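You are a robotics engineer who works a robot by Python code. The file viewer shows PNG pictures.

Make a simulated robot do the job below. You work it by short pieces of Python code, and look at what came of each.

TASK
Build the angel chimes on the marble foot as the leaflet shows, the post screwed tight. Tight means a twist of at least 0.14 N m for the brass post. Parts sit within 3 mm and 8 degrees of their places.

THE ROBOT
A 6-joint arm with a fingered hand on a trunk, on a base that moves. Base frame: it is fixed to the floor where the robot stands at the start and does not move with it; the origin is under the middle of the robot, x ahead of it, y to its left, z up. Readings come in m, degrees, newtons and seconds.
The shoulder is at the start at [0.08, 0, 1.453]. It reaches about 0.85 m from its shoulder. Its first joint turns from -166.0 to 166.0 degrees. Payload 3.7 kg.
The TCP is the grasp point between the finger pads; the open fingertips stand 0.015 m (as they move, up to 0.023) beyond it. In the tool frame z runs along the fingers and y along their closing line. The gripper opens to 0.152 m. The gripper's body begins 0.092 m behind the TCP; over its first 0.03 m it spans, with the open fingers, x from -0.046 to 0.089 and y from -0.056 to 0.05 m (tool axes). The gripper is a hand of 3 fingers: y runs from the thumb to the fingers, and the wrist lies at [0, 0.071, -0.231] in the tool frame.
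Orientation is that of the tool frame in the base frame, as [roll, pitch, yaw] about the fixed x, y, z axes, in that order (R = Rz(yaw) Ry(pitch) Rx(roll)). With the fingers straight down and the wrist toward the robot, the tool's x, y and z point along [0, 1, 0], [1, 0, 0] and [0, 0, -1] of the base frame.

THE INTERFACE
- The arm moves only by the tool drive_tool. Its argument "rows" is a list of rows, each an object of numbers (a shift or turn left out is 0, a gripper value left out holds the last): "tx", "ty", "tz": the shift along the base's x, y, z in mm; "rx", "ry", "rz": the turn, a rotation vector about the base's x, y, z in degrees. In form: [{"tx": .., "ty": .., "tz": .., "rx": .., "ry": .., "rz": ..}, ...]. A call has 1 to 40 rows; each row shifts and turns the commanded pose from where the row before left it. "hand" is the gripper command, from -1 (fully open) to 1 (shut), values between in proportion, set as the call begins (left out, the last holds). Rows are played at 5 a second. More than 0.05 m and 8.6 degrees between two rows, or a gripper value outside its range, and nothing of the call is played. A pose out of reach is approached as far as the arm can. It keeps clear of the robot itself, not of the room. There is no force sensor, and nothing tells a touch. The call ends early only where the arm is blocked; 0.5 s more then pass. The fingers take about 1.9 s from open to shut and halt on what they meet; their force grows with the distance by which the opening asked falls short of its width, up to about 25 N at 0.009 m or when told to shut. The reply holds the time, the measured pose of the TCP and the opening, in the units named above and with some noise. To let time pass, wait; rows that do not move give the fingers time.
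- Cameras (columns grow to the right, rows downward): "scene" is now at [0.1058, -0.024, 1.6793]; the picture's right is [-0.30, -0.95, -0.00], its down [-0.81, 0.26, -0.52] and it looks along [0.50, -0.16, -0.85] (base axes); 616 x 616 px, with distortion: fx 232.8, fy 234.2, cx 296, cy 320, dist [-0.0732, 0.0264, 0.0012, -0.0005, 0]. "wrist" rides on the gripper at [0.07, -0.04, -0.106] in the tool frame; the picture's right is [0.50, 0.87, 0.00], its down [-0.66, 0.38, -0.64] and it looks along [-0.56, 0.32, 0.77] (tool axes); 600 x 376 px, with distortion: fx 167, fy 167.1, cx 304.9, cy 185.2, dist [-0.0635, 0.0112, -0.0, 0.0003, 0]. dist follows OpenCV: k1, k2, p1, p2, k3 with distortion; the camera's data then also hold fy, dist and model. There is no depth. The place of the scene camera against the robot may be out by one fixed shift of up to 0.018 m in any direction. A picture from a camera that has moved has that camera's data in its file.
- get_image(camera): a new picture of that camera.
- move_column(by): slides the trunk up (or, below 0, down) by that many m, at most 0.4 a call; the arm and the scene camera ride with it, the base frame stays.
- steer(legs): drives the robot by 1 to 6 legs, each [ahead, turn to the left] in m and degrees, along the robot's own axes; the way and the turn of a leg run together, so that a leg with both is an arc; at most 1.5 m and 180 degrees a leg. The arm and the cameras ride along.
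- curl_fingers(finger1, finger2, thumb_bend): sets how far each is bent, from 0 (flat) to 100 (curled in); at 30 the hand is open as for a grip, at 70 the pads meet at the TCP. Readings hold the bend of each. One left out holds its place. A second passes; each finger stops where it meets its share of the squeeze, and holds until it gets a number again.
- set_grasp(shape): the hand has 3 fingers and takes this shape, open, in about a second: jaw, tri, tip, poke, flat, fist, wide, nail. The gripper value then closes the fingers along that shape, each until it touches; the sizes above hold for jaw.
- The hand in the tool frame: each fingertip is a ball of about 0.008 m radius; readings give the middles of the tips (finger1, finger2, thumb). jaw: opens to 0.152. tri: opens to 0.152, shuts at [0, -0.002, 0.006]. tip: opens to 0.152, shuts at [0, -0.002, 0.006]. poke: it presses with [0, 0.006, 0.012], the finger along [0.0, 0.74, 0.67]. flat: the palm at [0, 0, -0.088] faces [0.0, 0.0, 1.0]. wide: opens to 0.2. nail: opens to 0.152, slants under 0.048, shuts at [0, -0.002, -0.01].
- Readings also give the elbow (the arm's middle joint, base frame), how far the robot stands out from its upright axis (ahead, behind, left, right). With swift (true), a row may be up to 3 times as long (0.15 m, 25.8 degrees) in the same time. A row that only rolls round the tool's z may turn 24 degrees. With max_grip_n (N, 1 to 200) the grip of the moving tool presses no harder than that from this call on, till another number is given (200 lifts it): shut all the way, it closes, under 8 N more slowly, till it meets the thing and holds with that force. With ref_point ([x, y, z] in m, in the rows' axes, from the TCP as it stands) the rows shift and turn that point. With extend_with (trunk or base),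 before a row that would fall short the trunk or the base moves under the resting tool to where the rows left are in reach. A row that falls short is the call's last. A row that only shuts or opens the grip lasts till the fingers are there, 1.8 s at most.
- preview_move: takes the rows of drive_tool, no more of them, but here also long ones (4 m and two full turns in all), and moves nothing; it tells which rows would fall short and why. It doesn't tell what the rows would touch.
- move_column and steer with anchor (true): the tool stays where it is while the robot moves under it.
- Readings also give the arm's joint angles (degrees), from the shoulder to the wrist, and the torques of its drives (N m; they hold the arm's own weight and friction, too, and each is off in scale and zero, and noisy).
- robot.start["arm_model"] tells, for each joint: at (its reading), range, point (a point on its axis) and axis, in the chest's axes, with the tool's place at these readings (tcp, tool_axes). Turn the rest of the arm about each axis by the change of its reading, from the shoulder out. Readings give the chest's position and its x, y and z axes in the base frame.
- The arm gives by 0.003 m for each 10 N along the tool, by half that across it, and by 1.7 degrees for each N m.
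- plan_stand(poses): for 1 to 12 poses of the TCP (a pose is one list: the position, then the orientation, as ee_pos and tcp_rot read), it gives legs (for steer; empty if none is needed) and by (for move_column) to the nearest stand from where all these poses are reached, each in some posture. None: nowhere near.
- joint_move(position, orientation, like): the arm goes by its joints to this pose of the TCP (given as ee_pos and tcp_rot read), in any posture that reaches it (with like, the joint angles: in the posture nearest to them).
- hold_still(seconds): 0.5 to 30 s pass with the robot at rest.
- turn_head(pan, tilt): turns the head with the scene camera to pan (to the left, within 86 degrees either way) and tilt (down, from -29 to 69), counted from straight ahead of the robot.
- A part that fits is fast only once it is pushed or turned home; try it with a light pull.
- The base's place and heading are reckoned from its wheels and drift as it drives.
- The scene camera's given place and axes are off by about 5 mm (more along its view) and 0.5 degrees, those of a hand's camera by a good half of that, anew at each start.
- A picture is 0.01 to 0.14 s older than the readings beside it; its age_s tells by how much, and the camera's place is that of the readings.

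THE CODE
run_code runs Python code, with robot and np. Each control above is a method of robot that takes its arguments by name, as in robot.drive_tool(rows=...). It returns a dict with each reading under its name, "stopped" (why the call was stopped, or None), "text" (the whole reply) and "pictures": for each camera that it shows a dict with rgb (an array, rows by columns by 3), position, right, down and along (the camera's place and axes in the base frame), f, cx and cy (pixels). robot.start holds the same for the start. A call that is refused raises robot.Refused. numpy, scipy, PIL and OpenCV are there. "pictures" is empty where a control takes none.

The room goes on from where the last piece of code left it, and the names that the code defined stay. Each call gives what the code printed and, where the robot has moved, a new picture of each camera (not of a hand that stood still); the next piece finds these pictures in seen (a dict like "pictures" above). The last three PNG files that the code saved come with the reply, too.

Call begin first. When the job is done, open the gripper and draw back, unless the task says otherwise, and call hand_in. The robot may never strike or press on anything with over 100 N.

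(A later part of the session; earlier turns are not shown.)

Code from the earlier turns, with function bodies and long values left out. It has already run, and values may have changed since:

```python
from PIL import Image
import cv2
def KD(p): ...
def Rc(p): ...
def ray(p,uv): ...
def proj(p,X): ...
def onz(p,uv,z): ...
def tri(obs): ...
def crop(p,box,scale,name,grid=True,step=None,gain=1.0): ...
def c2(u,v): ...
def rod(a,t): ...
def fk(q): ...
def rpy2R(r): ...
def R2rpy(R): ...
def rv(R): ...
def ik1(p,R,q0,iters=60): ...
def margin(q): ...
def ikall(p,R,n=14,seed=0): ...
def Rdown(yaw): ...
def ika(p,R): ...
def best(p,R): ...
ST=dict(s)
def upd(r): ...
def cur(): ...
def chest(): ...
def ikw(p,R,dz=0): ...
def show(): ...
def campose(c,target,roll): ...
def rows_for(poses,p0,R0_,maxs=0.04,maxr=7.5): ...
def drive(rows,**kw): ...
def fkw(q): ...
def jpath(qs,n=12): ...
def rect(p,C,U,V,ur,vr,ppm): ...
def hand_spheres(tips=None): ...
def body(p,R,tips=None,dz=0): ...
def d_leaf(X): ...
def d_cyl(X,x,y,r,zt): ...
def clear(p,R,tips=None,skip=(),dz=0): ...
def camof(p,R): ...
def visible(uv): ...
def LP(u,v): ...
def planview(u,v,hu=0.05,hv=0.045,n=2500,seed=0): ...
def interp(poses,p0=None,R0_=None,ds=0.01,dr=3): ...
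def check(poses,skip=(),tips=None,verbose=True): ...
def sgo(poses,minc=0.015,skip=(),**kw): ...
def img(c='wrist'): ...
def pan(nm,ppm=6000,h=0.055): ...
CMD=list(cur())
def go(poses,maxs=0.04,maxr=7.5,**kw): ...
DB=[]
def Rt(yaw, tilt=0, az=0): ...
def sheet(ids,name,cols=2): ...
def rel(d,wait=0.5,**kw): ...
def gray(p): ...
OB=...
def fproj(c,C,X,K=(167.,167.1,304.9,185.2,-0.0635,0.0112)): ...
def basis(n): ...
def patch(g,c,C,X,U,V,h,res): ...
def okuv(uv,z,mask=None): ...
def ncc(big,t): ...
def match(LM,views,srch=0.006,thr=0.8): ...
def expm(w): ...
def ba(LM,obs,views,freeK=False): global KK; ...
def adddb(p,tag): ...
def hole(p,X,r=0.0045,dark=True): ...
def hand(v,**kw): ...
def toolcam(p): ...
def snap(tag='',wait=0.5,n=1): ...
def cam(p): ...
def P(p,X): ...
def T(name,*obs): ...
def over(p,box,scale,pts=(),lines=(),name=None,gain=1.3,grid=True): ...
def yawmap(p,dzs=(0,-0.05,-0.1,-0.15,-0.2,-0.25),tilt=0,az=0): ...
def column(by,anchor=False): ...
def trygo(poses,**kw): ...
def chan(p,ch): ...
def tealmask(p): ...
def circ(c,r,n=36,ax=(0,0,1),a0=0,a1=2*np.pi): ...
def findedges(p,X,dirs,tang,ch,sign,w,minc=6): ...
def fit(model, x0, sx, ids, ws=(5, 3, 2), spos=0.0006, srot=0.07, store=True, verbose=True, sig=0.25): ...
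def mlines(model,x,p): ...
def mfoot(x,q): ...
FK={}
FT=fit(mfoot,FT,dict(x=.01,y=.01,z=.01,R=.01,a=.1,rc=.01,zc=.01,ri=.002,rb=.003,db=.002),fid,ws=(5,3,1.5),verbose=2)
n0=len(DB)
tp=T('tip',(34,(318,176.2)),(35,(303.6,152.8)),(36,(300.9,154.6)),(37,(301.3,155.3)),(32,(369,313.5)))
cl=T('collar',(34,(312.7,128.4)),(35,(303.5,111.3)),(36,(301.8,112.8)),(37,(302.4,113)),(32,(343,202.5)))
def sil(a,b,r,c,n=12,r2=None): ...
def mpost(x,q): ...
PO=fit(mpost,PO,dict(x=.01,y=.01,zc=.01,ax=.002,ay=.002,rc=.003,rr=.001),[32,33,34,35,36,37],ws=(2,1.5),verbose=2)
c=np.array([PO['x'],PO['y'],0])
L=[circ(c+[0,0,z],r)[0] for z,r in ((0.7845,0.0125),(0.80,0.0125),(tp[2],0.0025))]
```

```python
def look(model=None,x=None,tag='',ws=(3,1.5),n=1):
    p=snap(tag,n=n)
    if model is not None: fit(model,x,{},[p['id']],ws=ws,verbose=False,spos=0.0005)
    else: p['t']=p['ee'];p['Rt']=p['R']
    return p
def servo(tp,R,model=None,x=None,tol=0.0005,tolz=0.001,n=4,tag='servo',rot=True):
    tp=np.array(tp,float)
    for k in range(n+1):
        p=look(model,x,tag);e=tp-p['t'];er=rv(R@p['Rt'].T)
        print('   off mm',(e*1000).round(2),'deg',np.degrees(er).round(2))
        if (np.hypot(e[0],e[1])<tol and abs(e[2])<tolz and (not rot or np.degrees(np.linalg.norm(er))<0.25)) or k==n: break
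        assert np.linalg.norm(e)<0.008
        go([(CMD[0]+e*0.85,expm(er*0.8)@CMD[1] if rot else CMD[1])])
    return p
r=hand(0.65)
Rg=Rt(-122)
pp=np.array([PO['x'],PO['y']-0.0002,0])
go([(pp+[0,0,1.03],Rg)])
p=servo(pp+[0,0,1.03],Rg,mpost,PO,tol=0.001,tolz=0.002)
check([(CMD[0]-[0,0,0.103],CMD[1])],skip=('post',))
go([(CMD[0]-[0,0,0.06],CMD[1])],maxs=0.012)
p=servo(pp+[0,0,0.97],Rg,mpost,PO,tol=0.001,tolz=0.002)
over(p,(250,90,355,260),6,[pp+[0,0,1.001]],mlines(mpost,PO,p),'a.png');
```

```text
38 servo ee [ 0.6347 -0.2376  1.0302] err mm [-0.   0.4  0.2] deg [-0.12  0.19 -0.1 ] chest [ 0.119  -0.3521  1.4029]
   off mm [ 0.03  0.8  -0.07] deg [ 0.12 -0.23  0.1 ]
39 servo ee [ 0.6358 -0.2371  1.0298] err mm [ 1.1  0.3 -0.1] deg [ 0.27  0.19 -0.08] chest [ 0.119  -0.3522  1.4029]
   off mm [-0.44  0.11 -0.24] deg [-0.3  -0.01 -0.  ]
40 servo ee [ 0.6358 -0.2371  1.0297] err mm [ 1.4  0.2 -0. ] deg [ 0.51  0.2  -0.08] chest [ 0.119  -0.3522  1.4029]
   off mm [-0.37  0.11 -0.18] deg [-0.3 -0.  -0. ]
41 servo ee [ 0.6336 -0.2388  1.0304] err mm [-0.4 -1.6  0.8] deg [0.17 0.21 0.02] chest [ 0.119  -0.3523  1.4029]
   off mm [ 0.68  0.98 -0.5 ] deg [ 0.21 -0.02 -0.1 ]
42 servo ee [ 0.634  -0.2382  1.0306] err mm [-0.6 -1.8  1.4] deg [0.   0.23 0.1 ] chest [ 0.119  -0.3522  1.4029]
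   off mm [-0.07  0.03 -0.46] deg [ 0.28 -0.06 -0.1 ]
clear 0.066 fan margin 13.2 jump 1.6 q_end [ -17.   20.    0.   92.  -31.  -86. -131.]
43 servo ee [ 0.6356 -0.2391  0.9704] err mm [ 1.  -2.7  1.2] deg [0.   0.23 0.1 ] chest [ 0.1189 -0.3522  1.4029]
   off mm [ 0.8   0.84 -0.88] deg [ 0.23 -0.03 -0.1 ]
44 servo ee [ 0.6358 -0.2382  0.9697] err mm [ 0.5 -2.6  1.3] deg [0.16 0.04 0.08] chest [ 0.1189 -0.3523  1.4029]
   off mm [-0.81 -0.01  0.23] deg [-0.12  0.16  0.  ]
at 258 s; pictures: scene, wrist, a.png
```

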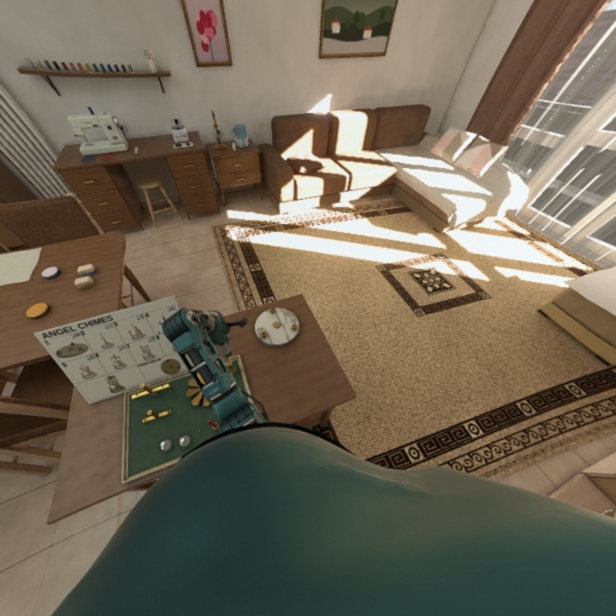

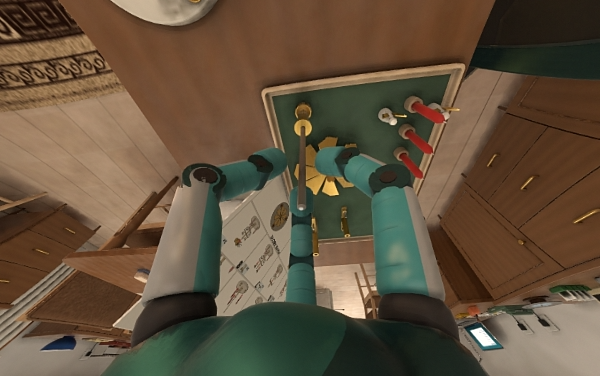

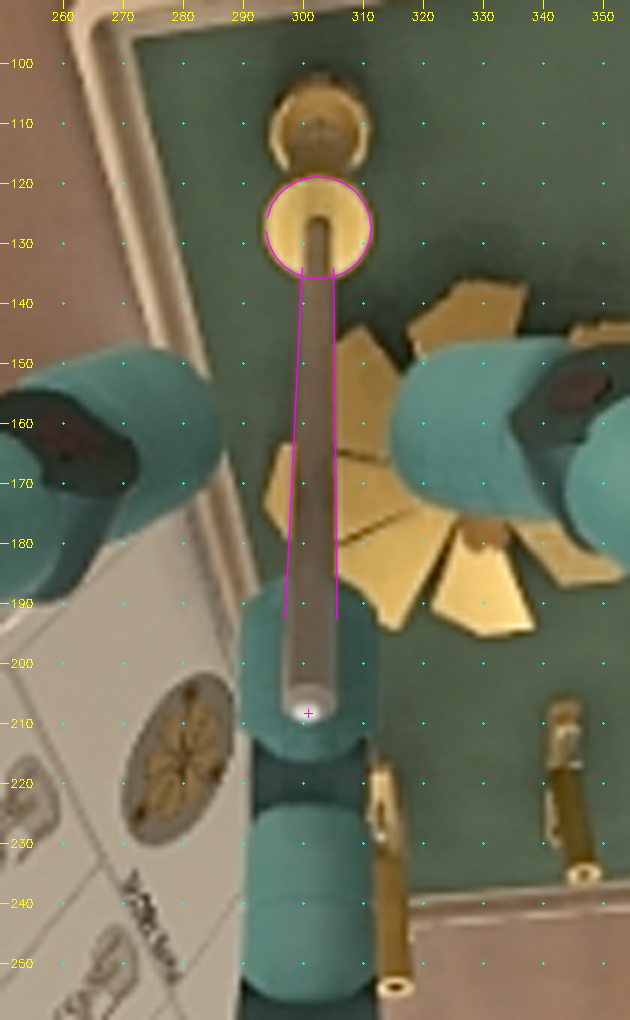

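```python
go([(CMD[0]-[0,0,0.04],CMD[1])],maxs=0.01)
p=servo(pp+[0,0,0.93],Rg,mpost,PO,tol=0.0005,tolz=0.0015,rot=False)
pre=p
r=hand(0.85)
r=hand(1,max_grip_n=7);r=upd(robot.hold_still(seconds=1));print(r['text'])
r=hand(1,max_grip_n=20);p=look(None);print(ST['fingertips'],ST['gripper_width'])
Image.fromarray(np.hstack([over(a,(265,105,340,310),5,[pp+[0,0,1.001]],mlines(mpost,PO,a)) for a in (pre,p)])).save('a.png')
```

```text
45 servo ee [ 0.6353 -0.2371  0.9292] err mm [-0.  -1.5  0.8] deg [0.16 0.04 0.08] chest [ 0.119  -0.3522  1.4029]
   off mm [-0.62 -0.69  0.62] deg [-0.12  0.17  0.  ]
46 servo ee [ 0.6353 -0.2372  0.9292] err mm [ 0.5 -1.   0.3] deg [0.16 0.04 0.08] chest [ 0.119  -0.3522  1.4029]
   off mm [-0.54 -0.64  0.54] deg [-0.12  0.18  0.  ]
47 servo ee [ 0.6353 -0.2372  0.9292] err mm [ 1.  -0.4 -0.2] deg [0.16 0.04 0.08] chest [ 0.119  -0.3522  1.4029]
   off mm [-0.57 -0.64  0.55] deg [-0.12  0.17  0.  ]
48 servo ee [ 0.6362 -0.239   0.9294] err mm [ 2.4 -1.7 -0.5] deg [0.16 0.04 0.08] chest [ 0.119  -0.3522  1.4029]
   off mm [ 0.13 -0.27 -0.46] deg [-0.12  0.16  0.  ]
clock: 265.6
ee_pos: [0.6362, -0.2389, 0.9293]
tcp_rot: [-179.9, 0.2, -122.0]
gripper_width: 0.0122
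shape: jaw
bend: [71.0, 71.0, 67.0]
fingertips: [[0.0065, 0.0044, 0.0029], [-0.0075, 0.004, 0.0033], [0.0004, -0.0112, 0.0044]]
joint angles: [-16.7, 20.0, 0.0, 92.7, -30.2, -86.6, -131.2]
joint torques: [0.35, 16.77, 0.39, 5.74, -0.57, 0.46, 0.01]
elbow: [0.3399, -0.3189, 1.0924]
trunk travel left (down, up): [-0.763, 0.077]
robot x, y, heading: [0.1219, -0.3768, 4.9]
stands out: [0.579, 0.268, 0.307, 0.305]
chest position: [0.119, -0.3522, 1.4029]
chest axes: [[0.9962, 0.0867, -0.0001], [-0.0867, 0.996, -0.0207], [-0.0017, 0.0207, 0.9998]]
head pan, tilt: [-20.0, 55.0]
49  ee [ 0.6353 -0.2384  0.9291] err mm [ 1.5 -1.1 -0.8] deg [0.16 0.04 0.08] chest [ 0.1192 -0.3522  1.4029]
[[0.0057, 0.0036, 0.0035], [-0.0057, 0.0036, 0.0035], [-0.0006, -0.0101, 0.0037]] 0.0123
at 267 s; pictures: scene, wrist, a.png
```

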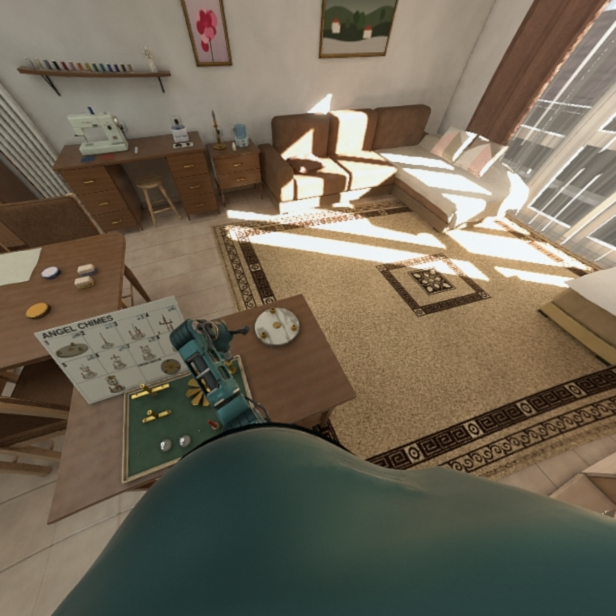

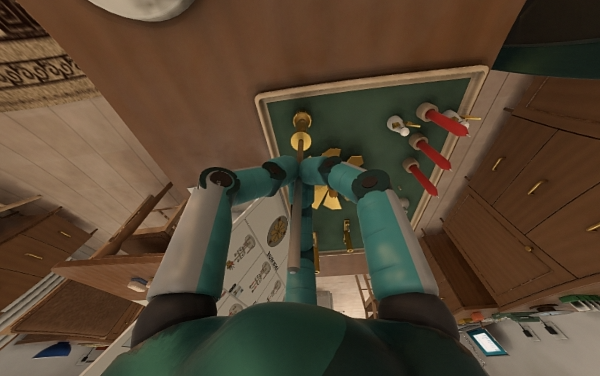

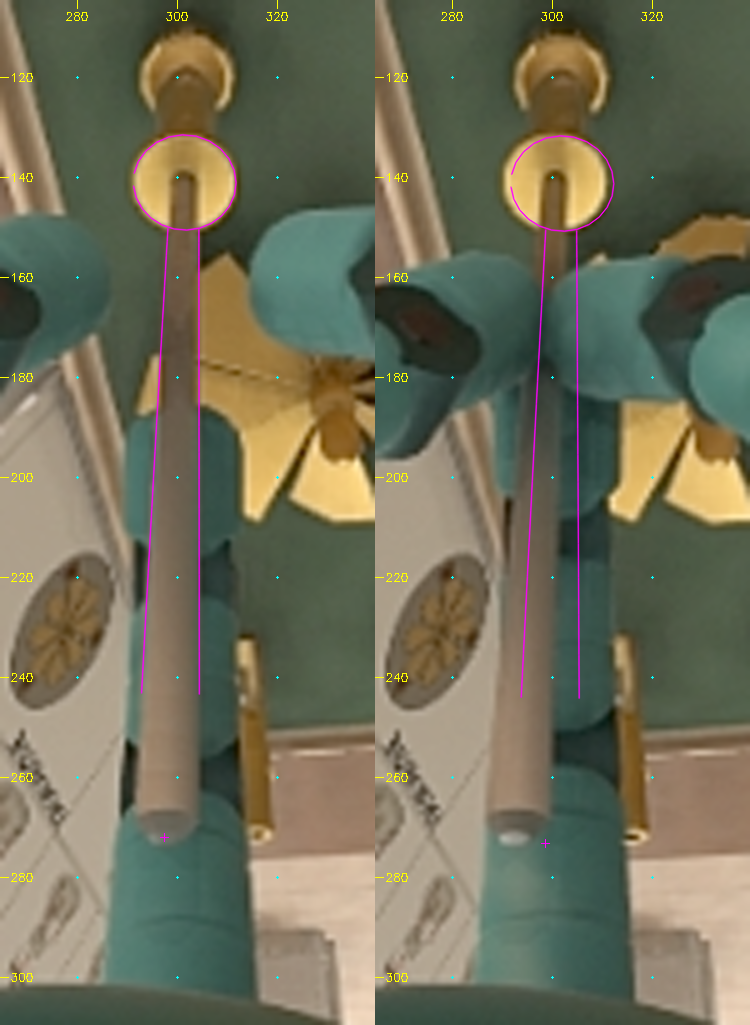

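```python
def arc(c,r,cam_c,ax,mid,half,n=12):
    # arc of a circle; mid=0 faces the camera, 180 faces away
    U,V=basis(ax);w=cam_c-np.array(c);a=np.arctan2(w@V,w@U)+np.radians(mid)
    return circ(c,r,n,ax,a-np.radians(half),a+np.radians(half)+np.radians(2*half)/(n-1))
def postfeat(c,u,x,q):
    u=u/np.linalg.norm(u)
    F=[arc(c,x['rc'],q['c'],u,0,150,24)+('r',-1)]
    for a,b in ((0.012,0.03),(0.085,0.128)):
        for f in sil(c+u*a,c+u*b,x['rr'],q['c'],10): F.append(f+('rb',0))
    F.append(arc(c+u*x['hb'],x['rb'],q['c'],u,95,35,8)+('r',-1));F.append(arc(c+u*x['hb'],x['rb'],q['c'],u,-95,35,8)+('r',-1))
    F.append(arc(c+u*x['hb2'],x['rb2'],q['c'],u,0,50,10)+('r',-1))
    X,d,t=arc(c+u*x['ht'],x['rt'],q['c'],u,180,45,7);F.append((X,d,t,'r',-1))
    return F
def mpost2(x,q): return postfeat(np.array([x['x'],x['y'],x['zc']]),np.array([x['ax'],x['ay'],1.]),x,q)
PO2=dict(PO,ax=0,ay=0,hb=-0.062,rb=0.013,hb2=-0.062,rb2=0.013,ht=0.135,rt=0.002)
PO2=fit(mpost2,PO2,dict(x=.0003,y=.0003,zc=.0005,rc=.001,rr=.001,hb=.003,rb=.002,hb2=.003,ht=.002),[36,37,42,44,45,48],ws=(2,1.5),verbose=2)
go([(CMD[0]+[0,0,0.012],CMD[1])],maxs=0.004)
go([(CMD[0]+[0,0,0.05],CMD[1])],maxs=0.012)
p=look(None,n=3)
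def mpostH(x,q): return postfeat(q['t']+q['R']@np.array([x['x'],x['y'],x['z']]),q['R']@np.array([x['ax'],x['ay'],-1.]),x,q)
PH=dict(PO2,x=0,y=-0.001,z=0.0635,ax=0,ay=-0.013)
PH=fit(mpostH,PH,dict(x=.003,y=.003,z=.003,ax=.03,ay=.03),[p['id']],ws=(3,2,1.2))
print(ST['fingertips'])
Image.fromarray(np.hstack([over(DB[48],(265,100,340,290),6,[],mlines(mpost2,PO2,DB[48])),over(p,(265,100,340,290),6,[],mlines(mpostH,PH,p))])).save('a.png')
```

```text
edges 505 med px 0.106 x=0.6347(0.19) y=-0.2377(0.22) zc=0.8661(0.44) rc=0.0110(0.04) rr=0.0029(0.03) hb=-0.0639(0.50) rb=0.0128(0.06) hb2=-0.0626(0.49) ht=0.1335(0.37)
[[ 0.36  0.12 -0.23  0.01  0.02 -0.  ]
 [ 0.23 -0.37 -0.37  0.01  0.05 -0.  ]
 [ 0.15 -0.83 -0.02 -0.06  0.06 -0.  ]
 [ 0.05  0.02  0.13 -0.01  0.12 -0.  ]
 [ 0.07  0.14  0.27 -0.01  0.03 -0.  ]
 [-0.96  0.38  0.26  0.01  0.09  0.  ]]
50  ee [ 0.6326 -0.2369  0.9918] err mm [-1.2  0.4 -0.1] deg [0.16 0.04 0.08] chest [ 0.1192 -0.3521  1.4029]
edges 71 med px 0.099 x=-0.0001(0.30) y=-0.0002(0.17) z=0.0644(0.75) ax=0.0072(2.93) ay=-0.0290(1.77)
[[0.0062, 0.0027, 0.0028], [-0.0057, 0.0036, 0.0035], [-0.0006, -0.0101, 0.0037]]
at 270 s; pictures: scene, wrist, a.png
```

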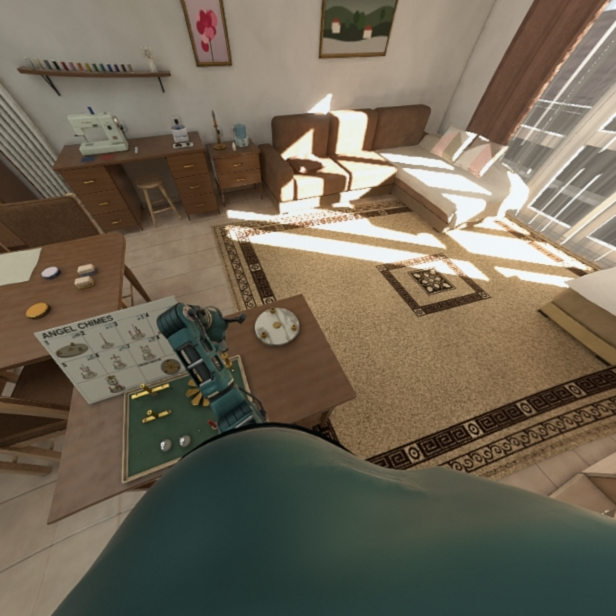

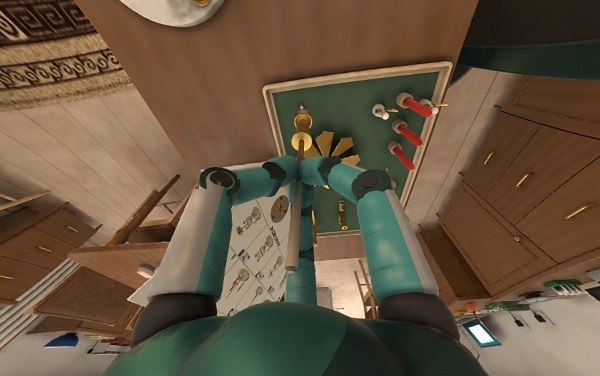

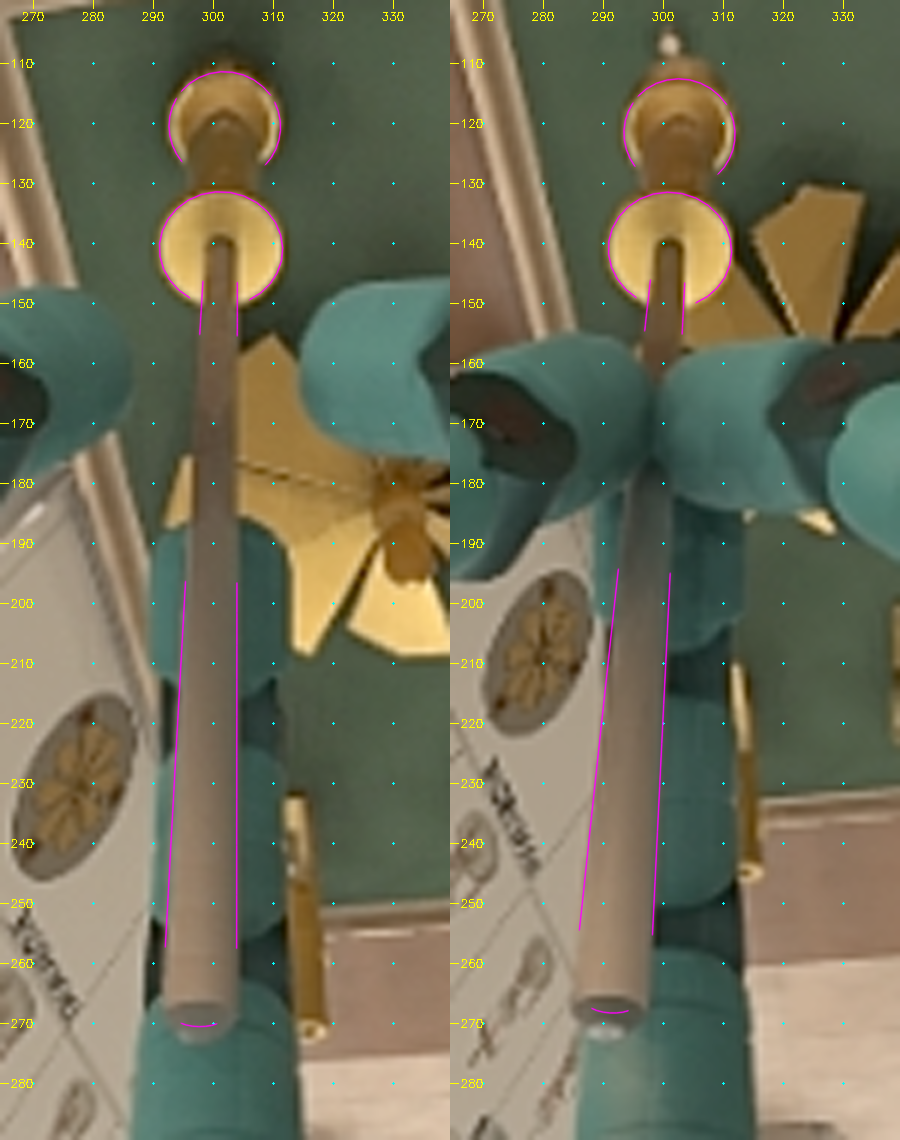

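```python
_tealmask=tealmask;NOTEAL=[False]
def tealmask(p): return np.zeros((376,600),np.uint8) if NOTEAL[0] else _tealmask(p)
def fitheld(model,x,sx,ids,ws=(2,1.2),**kw):
    NOTEAL[0]=True
    old=[DB[i].pop('mask',None) for i in ids]
    try: return fit(model,x,sx,ids,ws=ws,store=False,**kw)
    finally:
        NOTEAL[0]=False
        for i,m in zip(ids,old):
            if m is not None: DB[i]['mask']=m
def postfeat(c,u,x,q):
    u=u/np.linalg.norm(u)
    F=[arc(c,x['rc'],q['c'],u,0,150,24)+('r',-1)]
    for f in sil(c+u*0.095,c+u*0.128,x['rr'],q['c'],14): F.append(f+('r',-1))
    F.append(arc(c+u*x['hb'],x['rb'],q['c'],u,95,35,8)+('r',-1));F.append(arc(c+u*x['hb'],x['rb'],q['c'],u,-95,35,8)+('r',-1))
    F.append(arc(c+u*x['hb2'],x['rb2'],q['c'],u,0,50,10)+('r',-1))
    F.append(arc(c+u*x['ht'],0.0029,q['c'],u,0,50,7)+('y',1))
    return F
PO2=fitheld(mpost2,dict(PO2,ht=0.1335),dict(rr=.001,ht=.002),[48])
PH.update(rr=PO2['rr'],ht=PO2['ht'])
for i in (49,50): PH=fitheld(mpostH,PH,dict(x=.003,y=.003,z=.003,ax=.03,ay=.03),[i])
def align(u_t,yaw):
    # hand orientation near Rt(yaw) that makes the tool-frame vector u_t point up
    R=Rt(yaw);u=R@(np.array(u_t)/np.linalg.norm(u_t));w=np.cross(u,[0,0,1.]);return expm(w)@R
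def postaxis(PH):
    u=np.array([PH['ax'],PH['ay'],-1.]);u/=np.linalg.norm(u);return np.array([PH['x'],PH['y'],PH['z']])-u*0.081,u
b_t,u_t=postaxis(PH);print(b_t,u_t)
HM=[None]
_snap2=snap
def snap(tag='',wait=0.5,n=1):
    p=_snap2(tag,wait,n)
    if HM[0] is not None: p['mask']=HM[0]
    return p
m=np.full((376,600),255,np.uint8);cv2.fillPoly(m,[np.array([(294,106),(311,106),(315,120),(314,150),(304,280),(283,280),(288,150),(290,120)])],0);HM[0]=m
def mfoot(x,q):
    F=[];c=np.array([x['x'],x['y'],x['z']])
    X,d,t=circ(c,x['R'],72)
    if q['id'] not in FK:
        k=((X-q['c'])*d).sum(1)>0.005;FK[q['id']]=k
    kk=FK[q['id']];F.append((X[kk],d[kk],t[kk],'b',-1))
    for i in CUPS:
        a=x['a']+i*2*np.pi/3;F.append(circ([x['x']+x['rc']*np.cos(a),x['y']+x['rc']*np.sin(a),x['zc']],x['ri'],20)+('r',1))
    if BOSS[0]: F.append(circ(c+[0,0,x['db']],x['rb'],24)+('b',1))
    return F
CUPS=[0,1,2];BOSS=[True]
stud=np.array([FT['x'],FT['y'],0.8164])
Rp=align(u_t,-118)
tp_=stud+[0,0,0.025]-Rp@b_t
print(tp_)
check([(np.array([0.66,-0.32,1.0]),Rp),(tp_+[0,0,0.02],Rp),(tp_,Rp)],skip=('post',))
del OB['post']
go([(np.array([0.66,-0.32,1.0]),Rp),(tp_+[0,0,0.02],Rp),(tp_,Rp)],maxs=0.015,maxr=3)
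p=servo(tp_,Rp,mfoot,FT,tol=0.001,tolz=0.0015)
PH=fitheld(mpostH,PH,dict(x=.003,y=.003,z=.003,ax=.03,ay=.03),[p['id']])
over(p,(225,40,380,285),4.5,[stud],mlines(mfoot,FT,p)+mlines(mpostH,PH,p),'a.png');
```

```text
edges 84 med px 0.100 rr=0.0031(0.04) ht=0.1336(0.36)
edges 71 med px 0.112 x=-0.0005(0.30) y=-0.0009(0.17) z=0.0650(0.76) ax=-0.0031(2.57) ay=-0.0119(1.47)
edges 76 med px 0.087 x=0.0002(0.17) y=-0.0004(0.10) z=0.0635(0.29) ax=0.0054(2.84) ay=-0.0292(1.57)
[-0.0003  0.0019  0.1445] [ 0.0054 -0.0292 -0.9996]
[ 0.7917 -0.4461  0.9859]
clear 0.139 fan margin 14.3 jump 3.3 q_end [  11.   45.    0.   59.  -15.  -65. -157.]
51 servo ee [ 0.7905 -0.4468  0.9897] err mm [-1.2 -0.7  3.8] deg [ 0.08 -0.3  -0.29] chest [ 0.1194 -0.3523  1.4029]
   off mm [ 1.19  0.97 -2.79] deg [-0.09  0.24  0.25]
52 servo ee [ 0.7913 -0.4458  0.9871] err mm [-1.4 -0.5  3.6] deg [ 0.15 -0.49 -0.49] chest [ 0.1185 -0.3523  1.4025]
   off mm [ 0.4   0.3  -0.59] deg [-0.11  0.28  0.23]
53 servo ee [ 0.7926 -0.4472  0.9864] err mm [-0.4 -2.2  3.4] deg [ 0.39 -0.23 -0.18] chest [ 0.1185 -0.3524  1.4025]
   off mm [-0.39  0.57 -0.33] deg [-0.27 -0.25 -0.22]
54 servo ee [ 0.7925 -0.4459  0.9849] err mm [-0.2 -1.4  2.2] deg [ 0.12  0.11 -0.2 ] chest [ 0.1185 -0.3524  1.4025]
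   off mm [-0.75 -0.45  0.42] deg [ 0.22 -0.32 -0.06]
55 servo ee [ 0.7921 -0.4458  0.985 ] err mm [ 0.  -0.9  1.9] deg [-0.05  0.36 -0.16] chest [ 0.1184 -0.3524  1.4025]
   off mm [-0.37  0.3   0.64] deg [ 0.24 -0.32 -0.07]
edges 65 med px 0.179 x=-0.0001(0.25) y=0.0005(0.16) z=0.0635(0.38) ax=0.0058(3.58) ay=-0.0405(1.76)
at 280 s; pictures: scene, wrist, a.png
```

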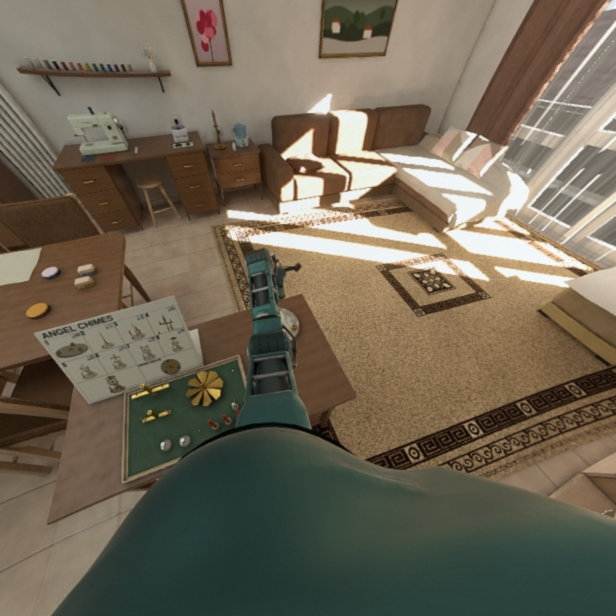

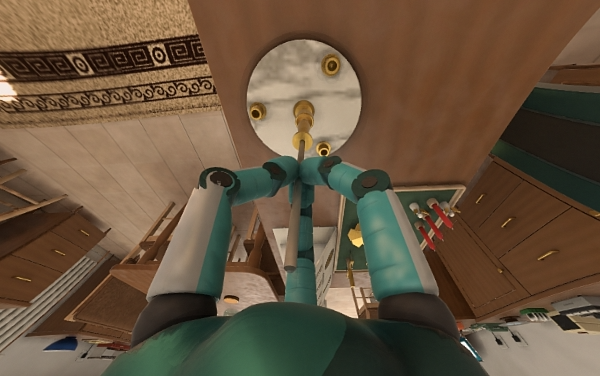

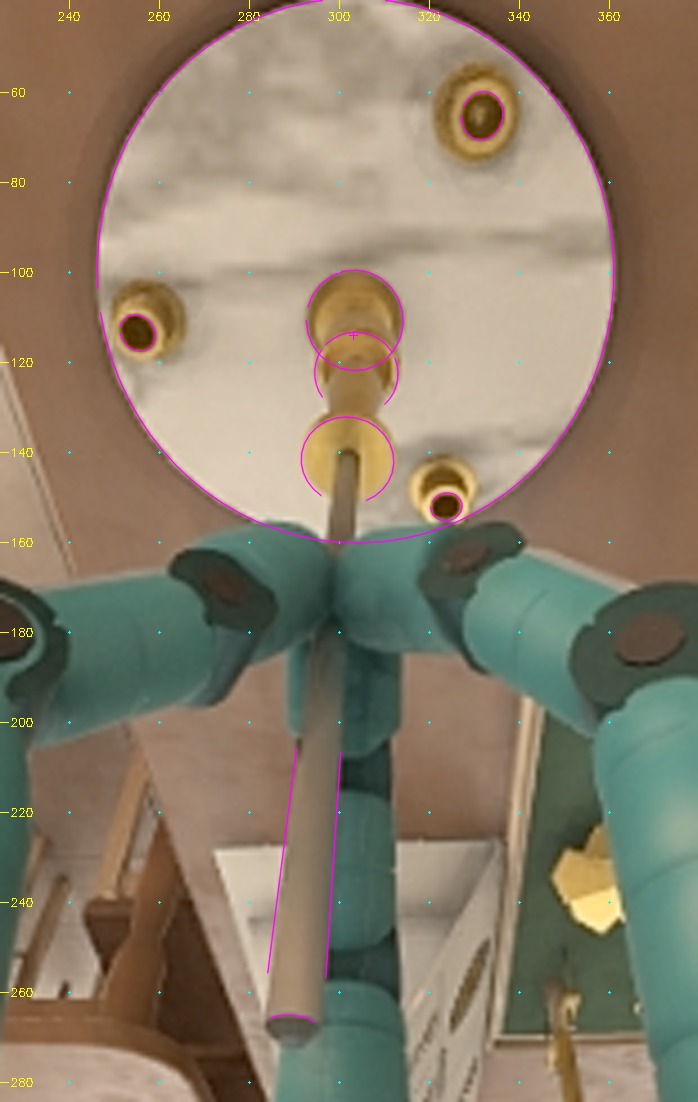

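```python
def postfeat(c,u,x,q):
    u=u/np.linalg.norm(u)
    F=[arc(c,x['rc'],q['c'],u,90,50,12)+('b',1),arc(c,x['rc'],q['c'],u,-90,50,12)+('b',1),arc(c,x['rc'],q['c'],u,0,15,4)+('r',-1)]
    for f in sil(c+u*0.095,c+u*0.128,x['rr'],q['c'],14): F.append(f+('r',-1))
    F.append(arc(c+u*x['hb'],x['rb'],q['c'],u,115,20,6)+('b',1));F.append(arc(c+u*x['hb'],x['rb'],q['c'],u,-115,20,6)+('b',1))
    F.append(arc(c+u*x['ht'],0.0029,q['c'],u,0,50,7)+('y',1))
    return F
SXH=dict(x=.003,y=.003,z=.001,ax=.03,ay=.03)
for k in range(4):
    p=look(mfoot,FT,n=2);PH=fitheld(mpostH,PH,SXH,[p['id']]);print(ST['clock'],ST['fingertips'],postaxis(PH)[0])
    if k<3: robot.hold_still(seconds=4)
Image.fromarray(np.hstack([over(p,(280,90,325,160),12,[],[],grid=False),over(p,(280,90,325,160),12,[stud],mlines(mfoot,FT,p)+mlines(mpostH,PH,p))])).save('a.png')
```

```text
56  ee [ 0.7921 -0.4458  0.985 ] err mm [ 0.  -0.9  1.9] deg [-0.05  0.36 -0.16] chest [ 0.1184 -0.3524  1.4025]
edges 64 med px 0.225 x=0.0015(0.23) y=-0.0002(0.15) z=0.0630(0.39) ax=0.0033(4.19) ay=-0.0402(2.05)
281.0 [[0.006, 0.0032, 0.0033], [-0.0056, 0.0042, 0.0035], [-0.0006, -0.0101, 0.0037]] [0.0012 0.0031 0.144 ]
57  ee [ 0.7921 -0.4458  0.985 ] err mm [ 0.  -0.9  1.9] deg [-0.05  0.36 -0.16] chest [ 0.1184 -0.3524  1.4025]
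edges 67 med px 0.210 x=0.0014(0.22) y=-0.0002(0.14) z=0.0630(0.35) ax=0.0027(3.69) ay=-0.0380(1.96)
285.5 [[0.006, 0.0032, 0.0033], [-0.0056, 0.0042, 0.0035], [-0.0006, -0.0101, 0.0037]] [0.0012 0.0028 0.1439]
58  ee [ 0.7921 -0.4458  0.985 ] err mm [ 0.  -0.9  1.9] deg [-0.05  0.36 -0.16] chest [ 0.1184 -0.3524  1.4025]
edges 67 med px 0.252 x=0.0011(0.27) y=-0.0003(0.17) z=0.0633(0.43) ax=0.0055(4.38) ay=-0.0321(2.29)
290.0 [[0.006, 0.0032, 0.0033], [-0.0056, 0.0042, 0.0035], [0.0, -0.0097, 0.0039]] [0.0006 0.0022 0.1443]
59  ee [ 0.7921 -0.4458  0.985 ] err mm [ 0.  -0.9  1.9] deg [-0.05  0.36 -0.16] chest [ 0.1184 -0.3524  1.4025]
edges 68 med px 0.203 x=0.0015(0.19) y=-0.0002(0.13) z=0.0629(0.34) ax=0.0082(3.66) ay=-0.0397(1.69)
294.5 [[0.006, 0.0032, 0.0033], [-0.0056, 0.0042, 0.0035], [0.0004, -0.0105, 0.0039]] [0.0008 0.003  0.1438]
at 295 s; pictures: scene, wrist, a.png
```

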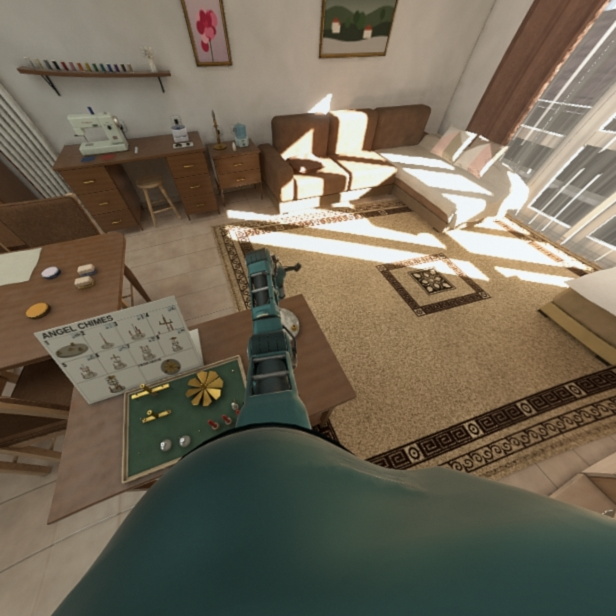

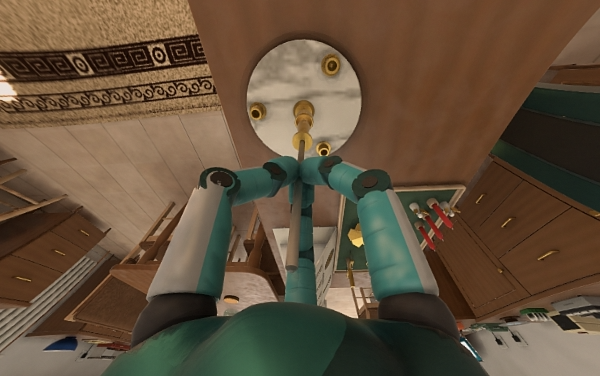

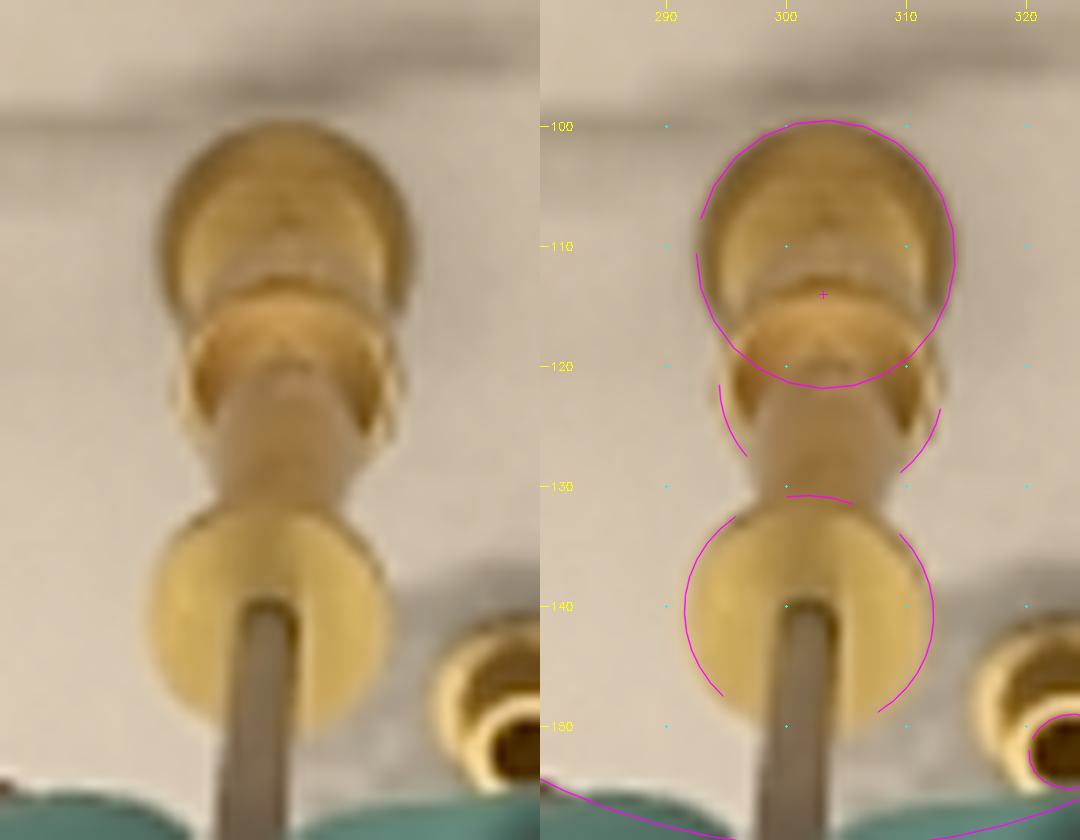

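```python
def postfeat(c,u,x,q):
    u=u/np.linalg.norm(u)
    F=[arc(c,x['rc'],q['c'],u,120,30,10)+('b',1),arc(c,x['rc'],q['c'],u,-120,30,10)+('b',1),arc(c,0.0108,q['c'],u,0,25,8)+('r',-1)]
    for f in sil(c+u*0.095,c+u*0.128,x['rr'],q['c'],14): F.append(f+('r',-1))
    for f in sil(c+u*0.003,c+u*0.012,x['rr'],q['c'],6): F.append(f+('r',1))
    F.append(arc(c+u*x['hb2'],0.0125,q['c'],u,0,30,10)+('r',-1))
    F.append(arc(c+u*x['ht'],0.0029,q['c'],u,0,50,7)+('y',1))
    return F
print('ref (true 0, vertical):');_=fitheld(mpost2,PO2,dict(x=.003,y=.003,zc=.001,ax=.03,ay=.03),[48])
for i in (50,56,57,58,59):
    PH=fitheld(mpostH,dict(PH,x=0.0005,y=0,z=0.0635,ax=0,ay=-0.035),SXH,[i]);print(postaxis(PH)[0])
tc=toolcam(DB[59]);print(onz(tc,(303.4,122.3),0.1265),onz(tc,(301.9,141.5),0.0635))
Image.fromarray(np.hstack([over(DB[50],(280,100,325,160),12,[],[]),over(p,(280,100,325,160),12,[],mlines(mpostH,PH,p))])).save('a.png')
```

```text
ref (true 0, vertical):
edges 81 med px 0.123 x=0.6357(0.60) y=-0.2383(0.62) zc=0.8657(0.54) ax=-0.0007(1.44) ay=0.0059(2.94)
edges 62 med px 0.189 x=0.0006(0.21) y=-0.0003(0.15) z=0.0625(0.33) ax=0.0153(3.25) ay=-0.0375(1.82)
[-0.0006  0.0027  0.1434]
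edges 75 med px 0.153 x=0.0008(0.20) y=0.0002(0.12) z=0.0625(0.31) ax=0.0151(2.90) ay=-0.0469(1.61)
[-0.0004  0.004   0.1434]
edges 77 med px 0.172 x=0.0009(0.19) y=0.0003(0.12) z=0.0628(0.31) ax=0.0093(2.96) ay=-0.0436(1.55)
[0.0001 0.0038 0.1437]
edges 78 med px 0.154 x=0.0009(0.20) y=-0.0000(0.12) z=0.0624(0.32) ax=0.0189(2.91) ay=-0.0416(1.62)
[-0.0006  0.0033  0.1433]
edges 77 med px 0.151 x=0.0006(0.19) y=0.0003(0.11) z=0.0627(0.29) ax=0.0170(2.73) ay=-0.0449(1.53)
[-0.0008  0.004   0.1436]
[0.0001 0.0022 0.1265] [0.0007 0.0003 0.0635]
at 295 s; pictures: a.png
```

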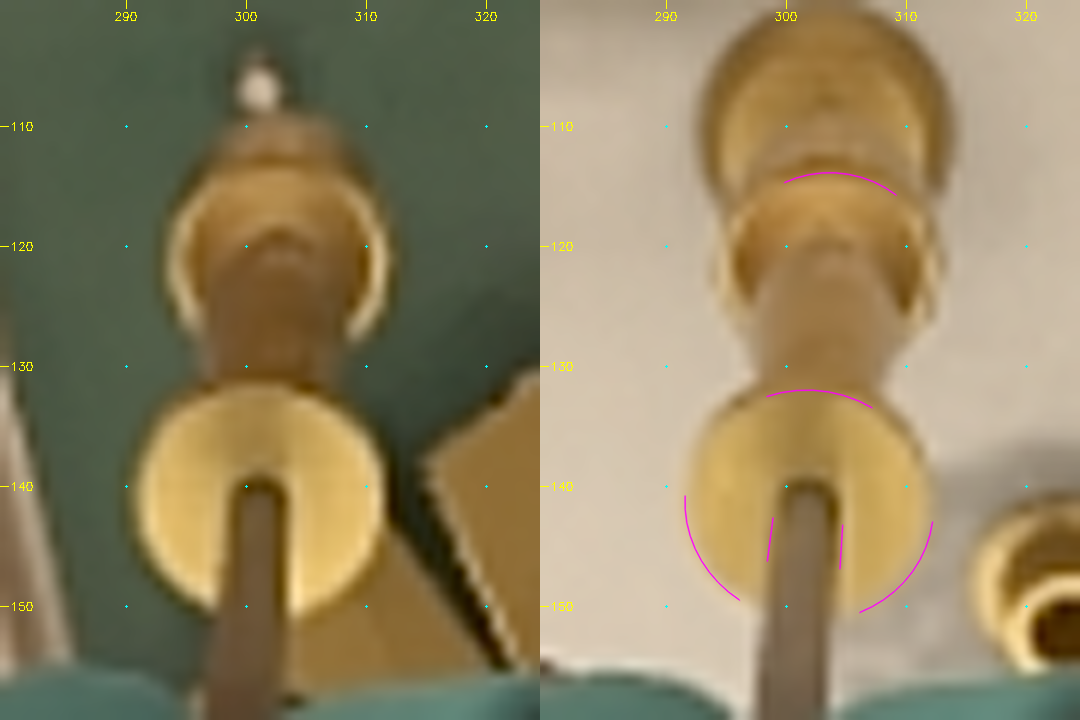

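```python
BOSS[0]=False
def servob(target,b,R,model,x,tol=0.0004,tolz=0.001,n=6,gain=0.8,tag='sb',usez=True):
    for k in range(n+1):
        p=look(model,x,tag);e=np.array(target)-(p['t']+p['Rt']@b);er=rv(R@p['Rt'].T)
        print('   off mm',(e*1000).round(2),'deg',np.degrees(er).round(2))
        if not usez: e[2]=0
        if (np.hypot(e[0],e[1])<tol and abs(e[2])<tolz) or k==n: break
        assert np.linalg.norm(e)<0.008
        go([(CMD[0]+e*gain,CMD[1])])
    return p
b_t=np.array([0.0,0.0035,0.1443]);u_t=np.array([0.006,-0.041,-1])
Rp=align(u_t,-118)
# keep the learnt offsets between command and truth
dR=CMD[1]@p['Rt'].T;dp=CMD[0]-p['t']
go([(stud+[0,0,0.008]-Rp@b_t+dp,Rp)],maxs=0.006)
p=servob(stud+[0,0,0.004],b_t,Rp,mfoot,FT)
print(ST['joint torques'])
Image.fromarray(np.hstack([over(p,(280,95,325,160),12,[],[],grid=False),over(p,(280,95,325,160),12,[stud],[circ(stud*[1,1,0]+[0,0,0.7993],0.0179)[0]]+mlines(mpostH,PH,p))])).save('a.png')
```

```text
60 sb ee [ 0.7917 -0.4447  0.9688] err mm [-0.1 -0.4  2.2] deg [0.6  0.19 0.11] chest [ 0.1185 -0.3523  1.4025]
   off mm [ 0.96 -2.35 -3.73] deg [-0.59 -0.19 -0.08]
61 sb ee [ 0.7926 -0.4468  0.9659] err mm [ 0.1 -0.7  2.3] deg [ 0.47  0.14 -0.09] chest [ 0.1185 -0.3524  1.4025]
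   off mm [ 0.5  -0.28 -0.63] deg [-0.5  -0.18  0.01]
62 sb ee [ 0.7933 -0.4466  0.9646] err mm [ 0.4 -0.2  1.5] deg [ 0.47  0.14 -0.09] chest [ 0.1185 -0.3523  1.4025]
   off mm [-1.39 -0.8   0.49] deg [-0.49 -0.16  0.01]
63 sb ee [ 0.7916 -0.4477  0.965 ] err mm [-0.2 -0.7  1.5] deg [ 0.42  0.05 -0.59] chest [ 0.1184 -0.3524  1.4025]
   off mm [0.2  0.45 0.02] deg [-0.47 -0.09  0.53]
64 sb ee [ 0.7917 -0.4478  0.9651] err mm [-0.3 -1.2  1.6] deg [ 0.42  0.05 -0.59] chest [ 0.1184 -0.3524  1.4025]
   off mm [ 0.16  0.46 -0.11] deg [-0.48 -0.09  0.53]
65 sb ee [ 0.7917 -0.4477  0.9651] err mm [-0.4 -1.4  1.7] deg [ 0.42  0.05 -0.59] chest [ 0.1184 -0.3524  1.4025]
   off mm [ 0.16  0.46 -0.07] deg [-0.47 -0.09  0.54]
66 sb ee [ 0.7909 -0.4459  0.9643] err mm [-1.3  0.   1. ] deg [ 0.42  0.05 -0.59] chest [ 0.1184 -0.3523  1.4025]
   off mm [ 0.12 -0.59 -0.05] deg [-0.47 -0.07  0.55]
[0.38, 25.6, 0.3, 6.56, -0.35, 0.75, 0.01]
at 303 s; pictures: scene, wrist, a.png
```

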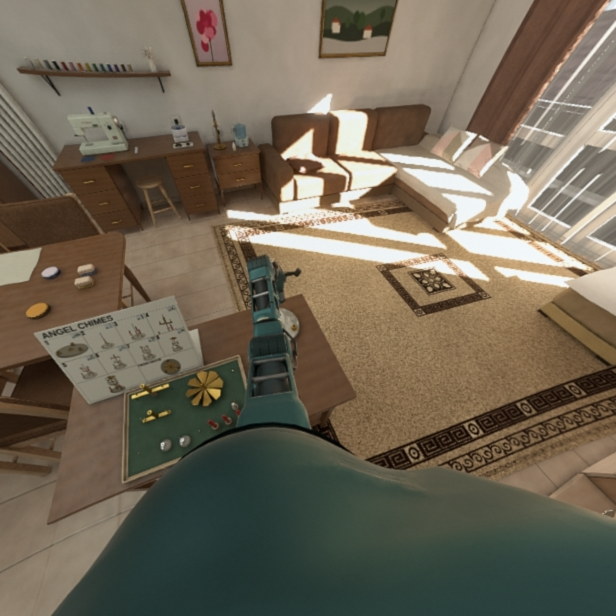

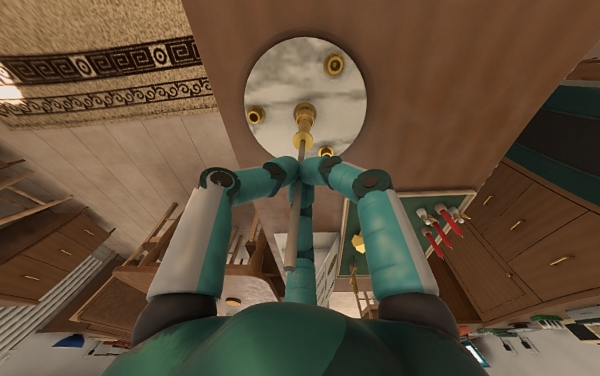

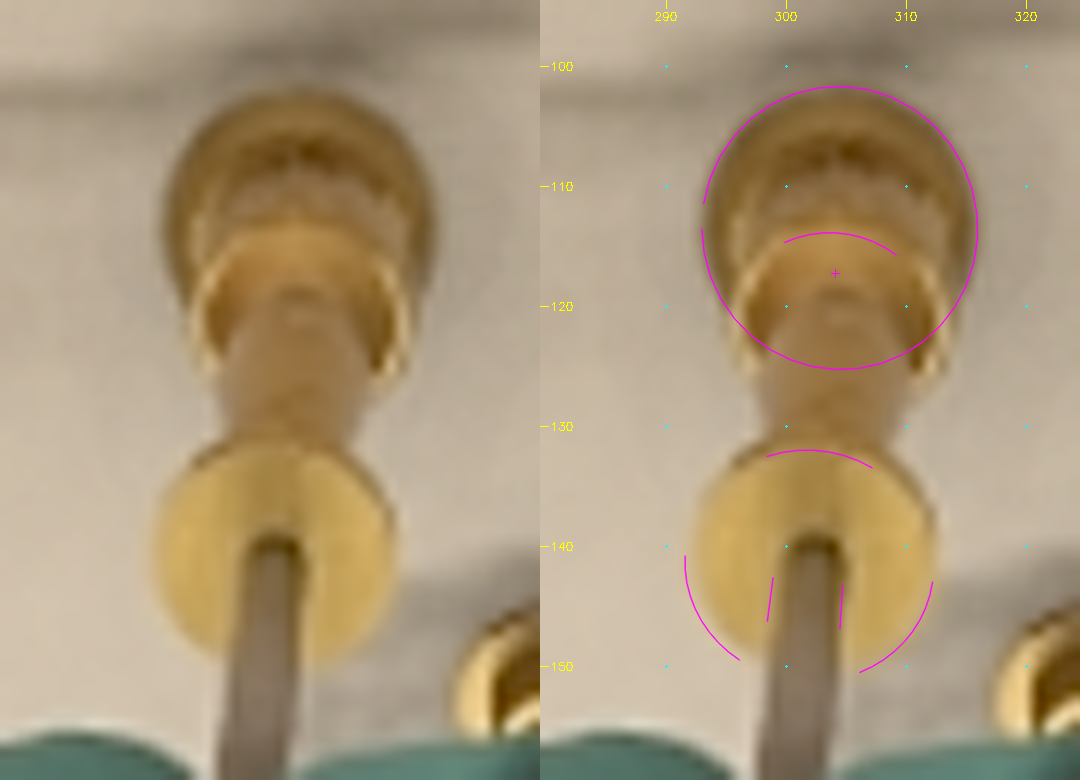

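```python
def track(ref,p,box,s=4,up=4,ch='y'):
    x0,y0,x1,y1=box
    t=cv2.resize(chan(ref,ch)[y0:y1,x0:x1],None,fx=up,fy=up,interpolation=cv2.INTER_CUBIC)
    b=cv2.resize(chan(p,ch)[y0-s:y1+s,x0-s:x1+s],None,fx=up,fy=up,interpolation=cv2.INTER_CUBIC)
    sc,dx,dy=ncc(b,t);return np.array([dx,dy])/up,sc
REF=p;tc=toolcam(p);b0=np.array([0.0015,0.0042,0.1443])
def postb(p):
    d,sc=track(REF,p,(296,114,314,128));d2,sc2=track(REF,p,(292,131,313,150));d3,sc3=track(REF,p,(281,255,299,275),s=8,ch='r')
    b=b0+(onz(tc,np.array([304.5,121.8])+d,0.1265)-onz(tc,(304.5,121.8),0.1265))*1.1
    print('   track base',d.round(2),round(sc,2),'collar',d2.round(2),round(sc2,2),'top',d3.round(2),round(sc3,2))
    return b
def state(p):
    b=postb(p);w=p['t']+p['Rt']@b;print('   bottom-stud mm',((w-stud)*1000).round(2),'cmd z-true z',round((CMD[0][2]-p['t'][2])*1000,1),'tq',p['tq']);return stud-w
for k in range(5):
    e=state(p)
    if np.hypot(e[0],e[1])<0.00045: break
    go([(CMD[0]+[e[0]*.8,e[1]*.8,0],CMD[1])]);p=look(mfoot,FT)
for k in range(3):
    go([(CMD[0]-[0,0,0.003],CMD[1])],maxs=0.0015);p=look(mfoot,FT);e=state(p)
Image.fromarray(np.hstack([over(REF,(280,95,325,160),12,[],[],grid=False),over(p,(280,95,325,160),12,[stud],[circ(stud*[1,1,0]+[0,0,0.7993],0.0179)[0]])])).save('a.png')
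```

```text
track base [-0.    0.03] 0.99 collar [-0.01  0.  ] 1.0 top [ 0.02 -0.  ] 1.0
   bottom-stud mm [-1.45 -0.35  4.02] cmd z-true z -1.4 tq [ 0.38 25.6   0.3   6.56 -0.35  0.75  0.01]
67  ee [ 0.7946 -0.4472  0.963 ] err mm [ 1.2 -1.6 -0.3] deg [ 0.42  0.05 -0.59] chest [ 0.1185 -0.3524  1.4025]
   track base [-0.06 -0.03] 0.95 collar [-0.05 -0.02] 1.0 top [ 0.24 -0.03] 0.99
   bottom-stud mm [ 0.51 -0.98  3.94] cmd z-true z -1.4 tq [ 0.4  25.33  0.29  6.6  -0.34  0.78  0.01]
68  ee [ 0.7928 -0.4461  0.9661] err mm [-0.2 -1.3  2.8] deg [ 0.47  0.14 -0.39] chest [ 0.1184 -0.3523  1.4025]
   track base [0.36 0.2 ] 0.89 collar [ 0.23 -0.02] 0.99 top [-0.01 -0.05] 0.99
   bottom-stud mm [-1.2   0.66  4.94] cmd z-true z -2.4 tq [ 0.44 26.35  0.33  6.57 -0.34  0.76  0.01]
69  ee [ 0.7935 -0.4454  0.966 ] err mm [-0.5 -0.   2.7] deg [ 0.47  0.14 -0.39] chest [ 0.1185 -0.3524  1.4025]
   track base [ 0.04 -0.23] 0.92 collar [ 0.12 -0.27] 0.99 top [0.61 0.06] 0.97
   bottom-stud mm [ 1.11 -0.42  5.09] cmd z-true z -2.5 tq [ 0.39 25.49  0.38  6.64 -0.36  0.76  0.  ]
70  ee [ 0.7933 -0.4454  0.9647] err mm [ 0.2 -0.4  1.4] deg [ 0.47  0.14 -0.39] chest [ 0.1184 -0.3523  1.4025]
   track base [0.1  0.02] 0.91 collar [ 0.13 -0.13] 0.99 top [ 0.33 -0.05] 0.98
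   bottom-stud mm [-0.21  0.29  4.9 ] cmd z-true z -2.3 tq [ 0.35 26.33  0.36  6.62 -0.35  0.74 -0.01]
71  ee [ 0.7932 -0.4448  0.9624] err mm [0.1 0.2 2.1] deg [ 0.47  0.14 -0.39] chest [ 0.1184 -0.3524  1.4025]
   track base [-0.03 -0.21] 0.94 collar [ 0.06 -0.29] 0.99 top [0.6  0.13] 0.98
   bottom-stud mm [ 0.53 -0.23  1.81] cmd z-true z -2.2 tq [ 0.33 25.36  0.35  6.69 -0.34  0.77  0.01]
72  ee [ 0.793  -0.4452  0.9601] err mm [-0.1 -0.2  2.8] deg [ 0.47  0.14 -0.39] chest [ 0.1184 -0.3524  1.4025]
   track base [-0.28 -0.02] 0.89 collar [-0.08 -0.08] 0.99 top [ 1.39 -0.57] 0.94
   bottom-stud mm [ 0.41  0.12 -1.06] cmd z-true z -2.4 tq [ 0.39 26.1   0.32  6.65 -0.33  0.75  0.01]
73  ee [ 0.7939 -0.4449  0.9581] err mm [0.8 0.1 3.8] deg [ 0.47  0.14 -0.39] chest [ 0.1184 -0.3524  1.4025]
   track base [0.05 0.14] 0.92 collar [ 0.13 -0.  ] 0.99 top [ 0.61 -0.63] 0.96
   bottom-stud mm [ 0.52  0.22 -3.57] cmd z-true z -2.9 tq [ 0.48 25.5   0.35  6.75 -0.34  0.76  0.01]
at 313 s; pictures: scene, wrist, a.png
```

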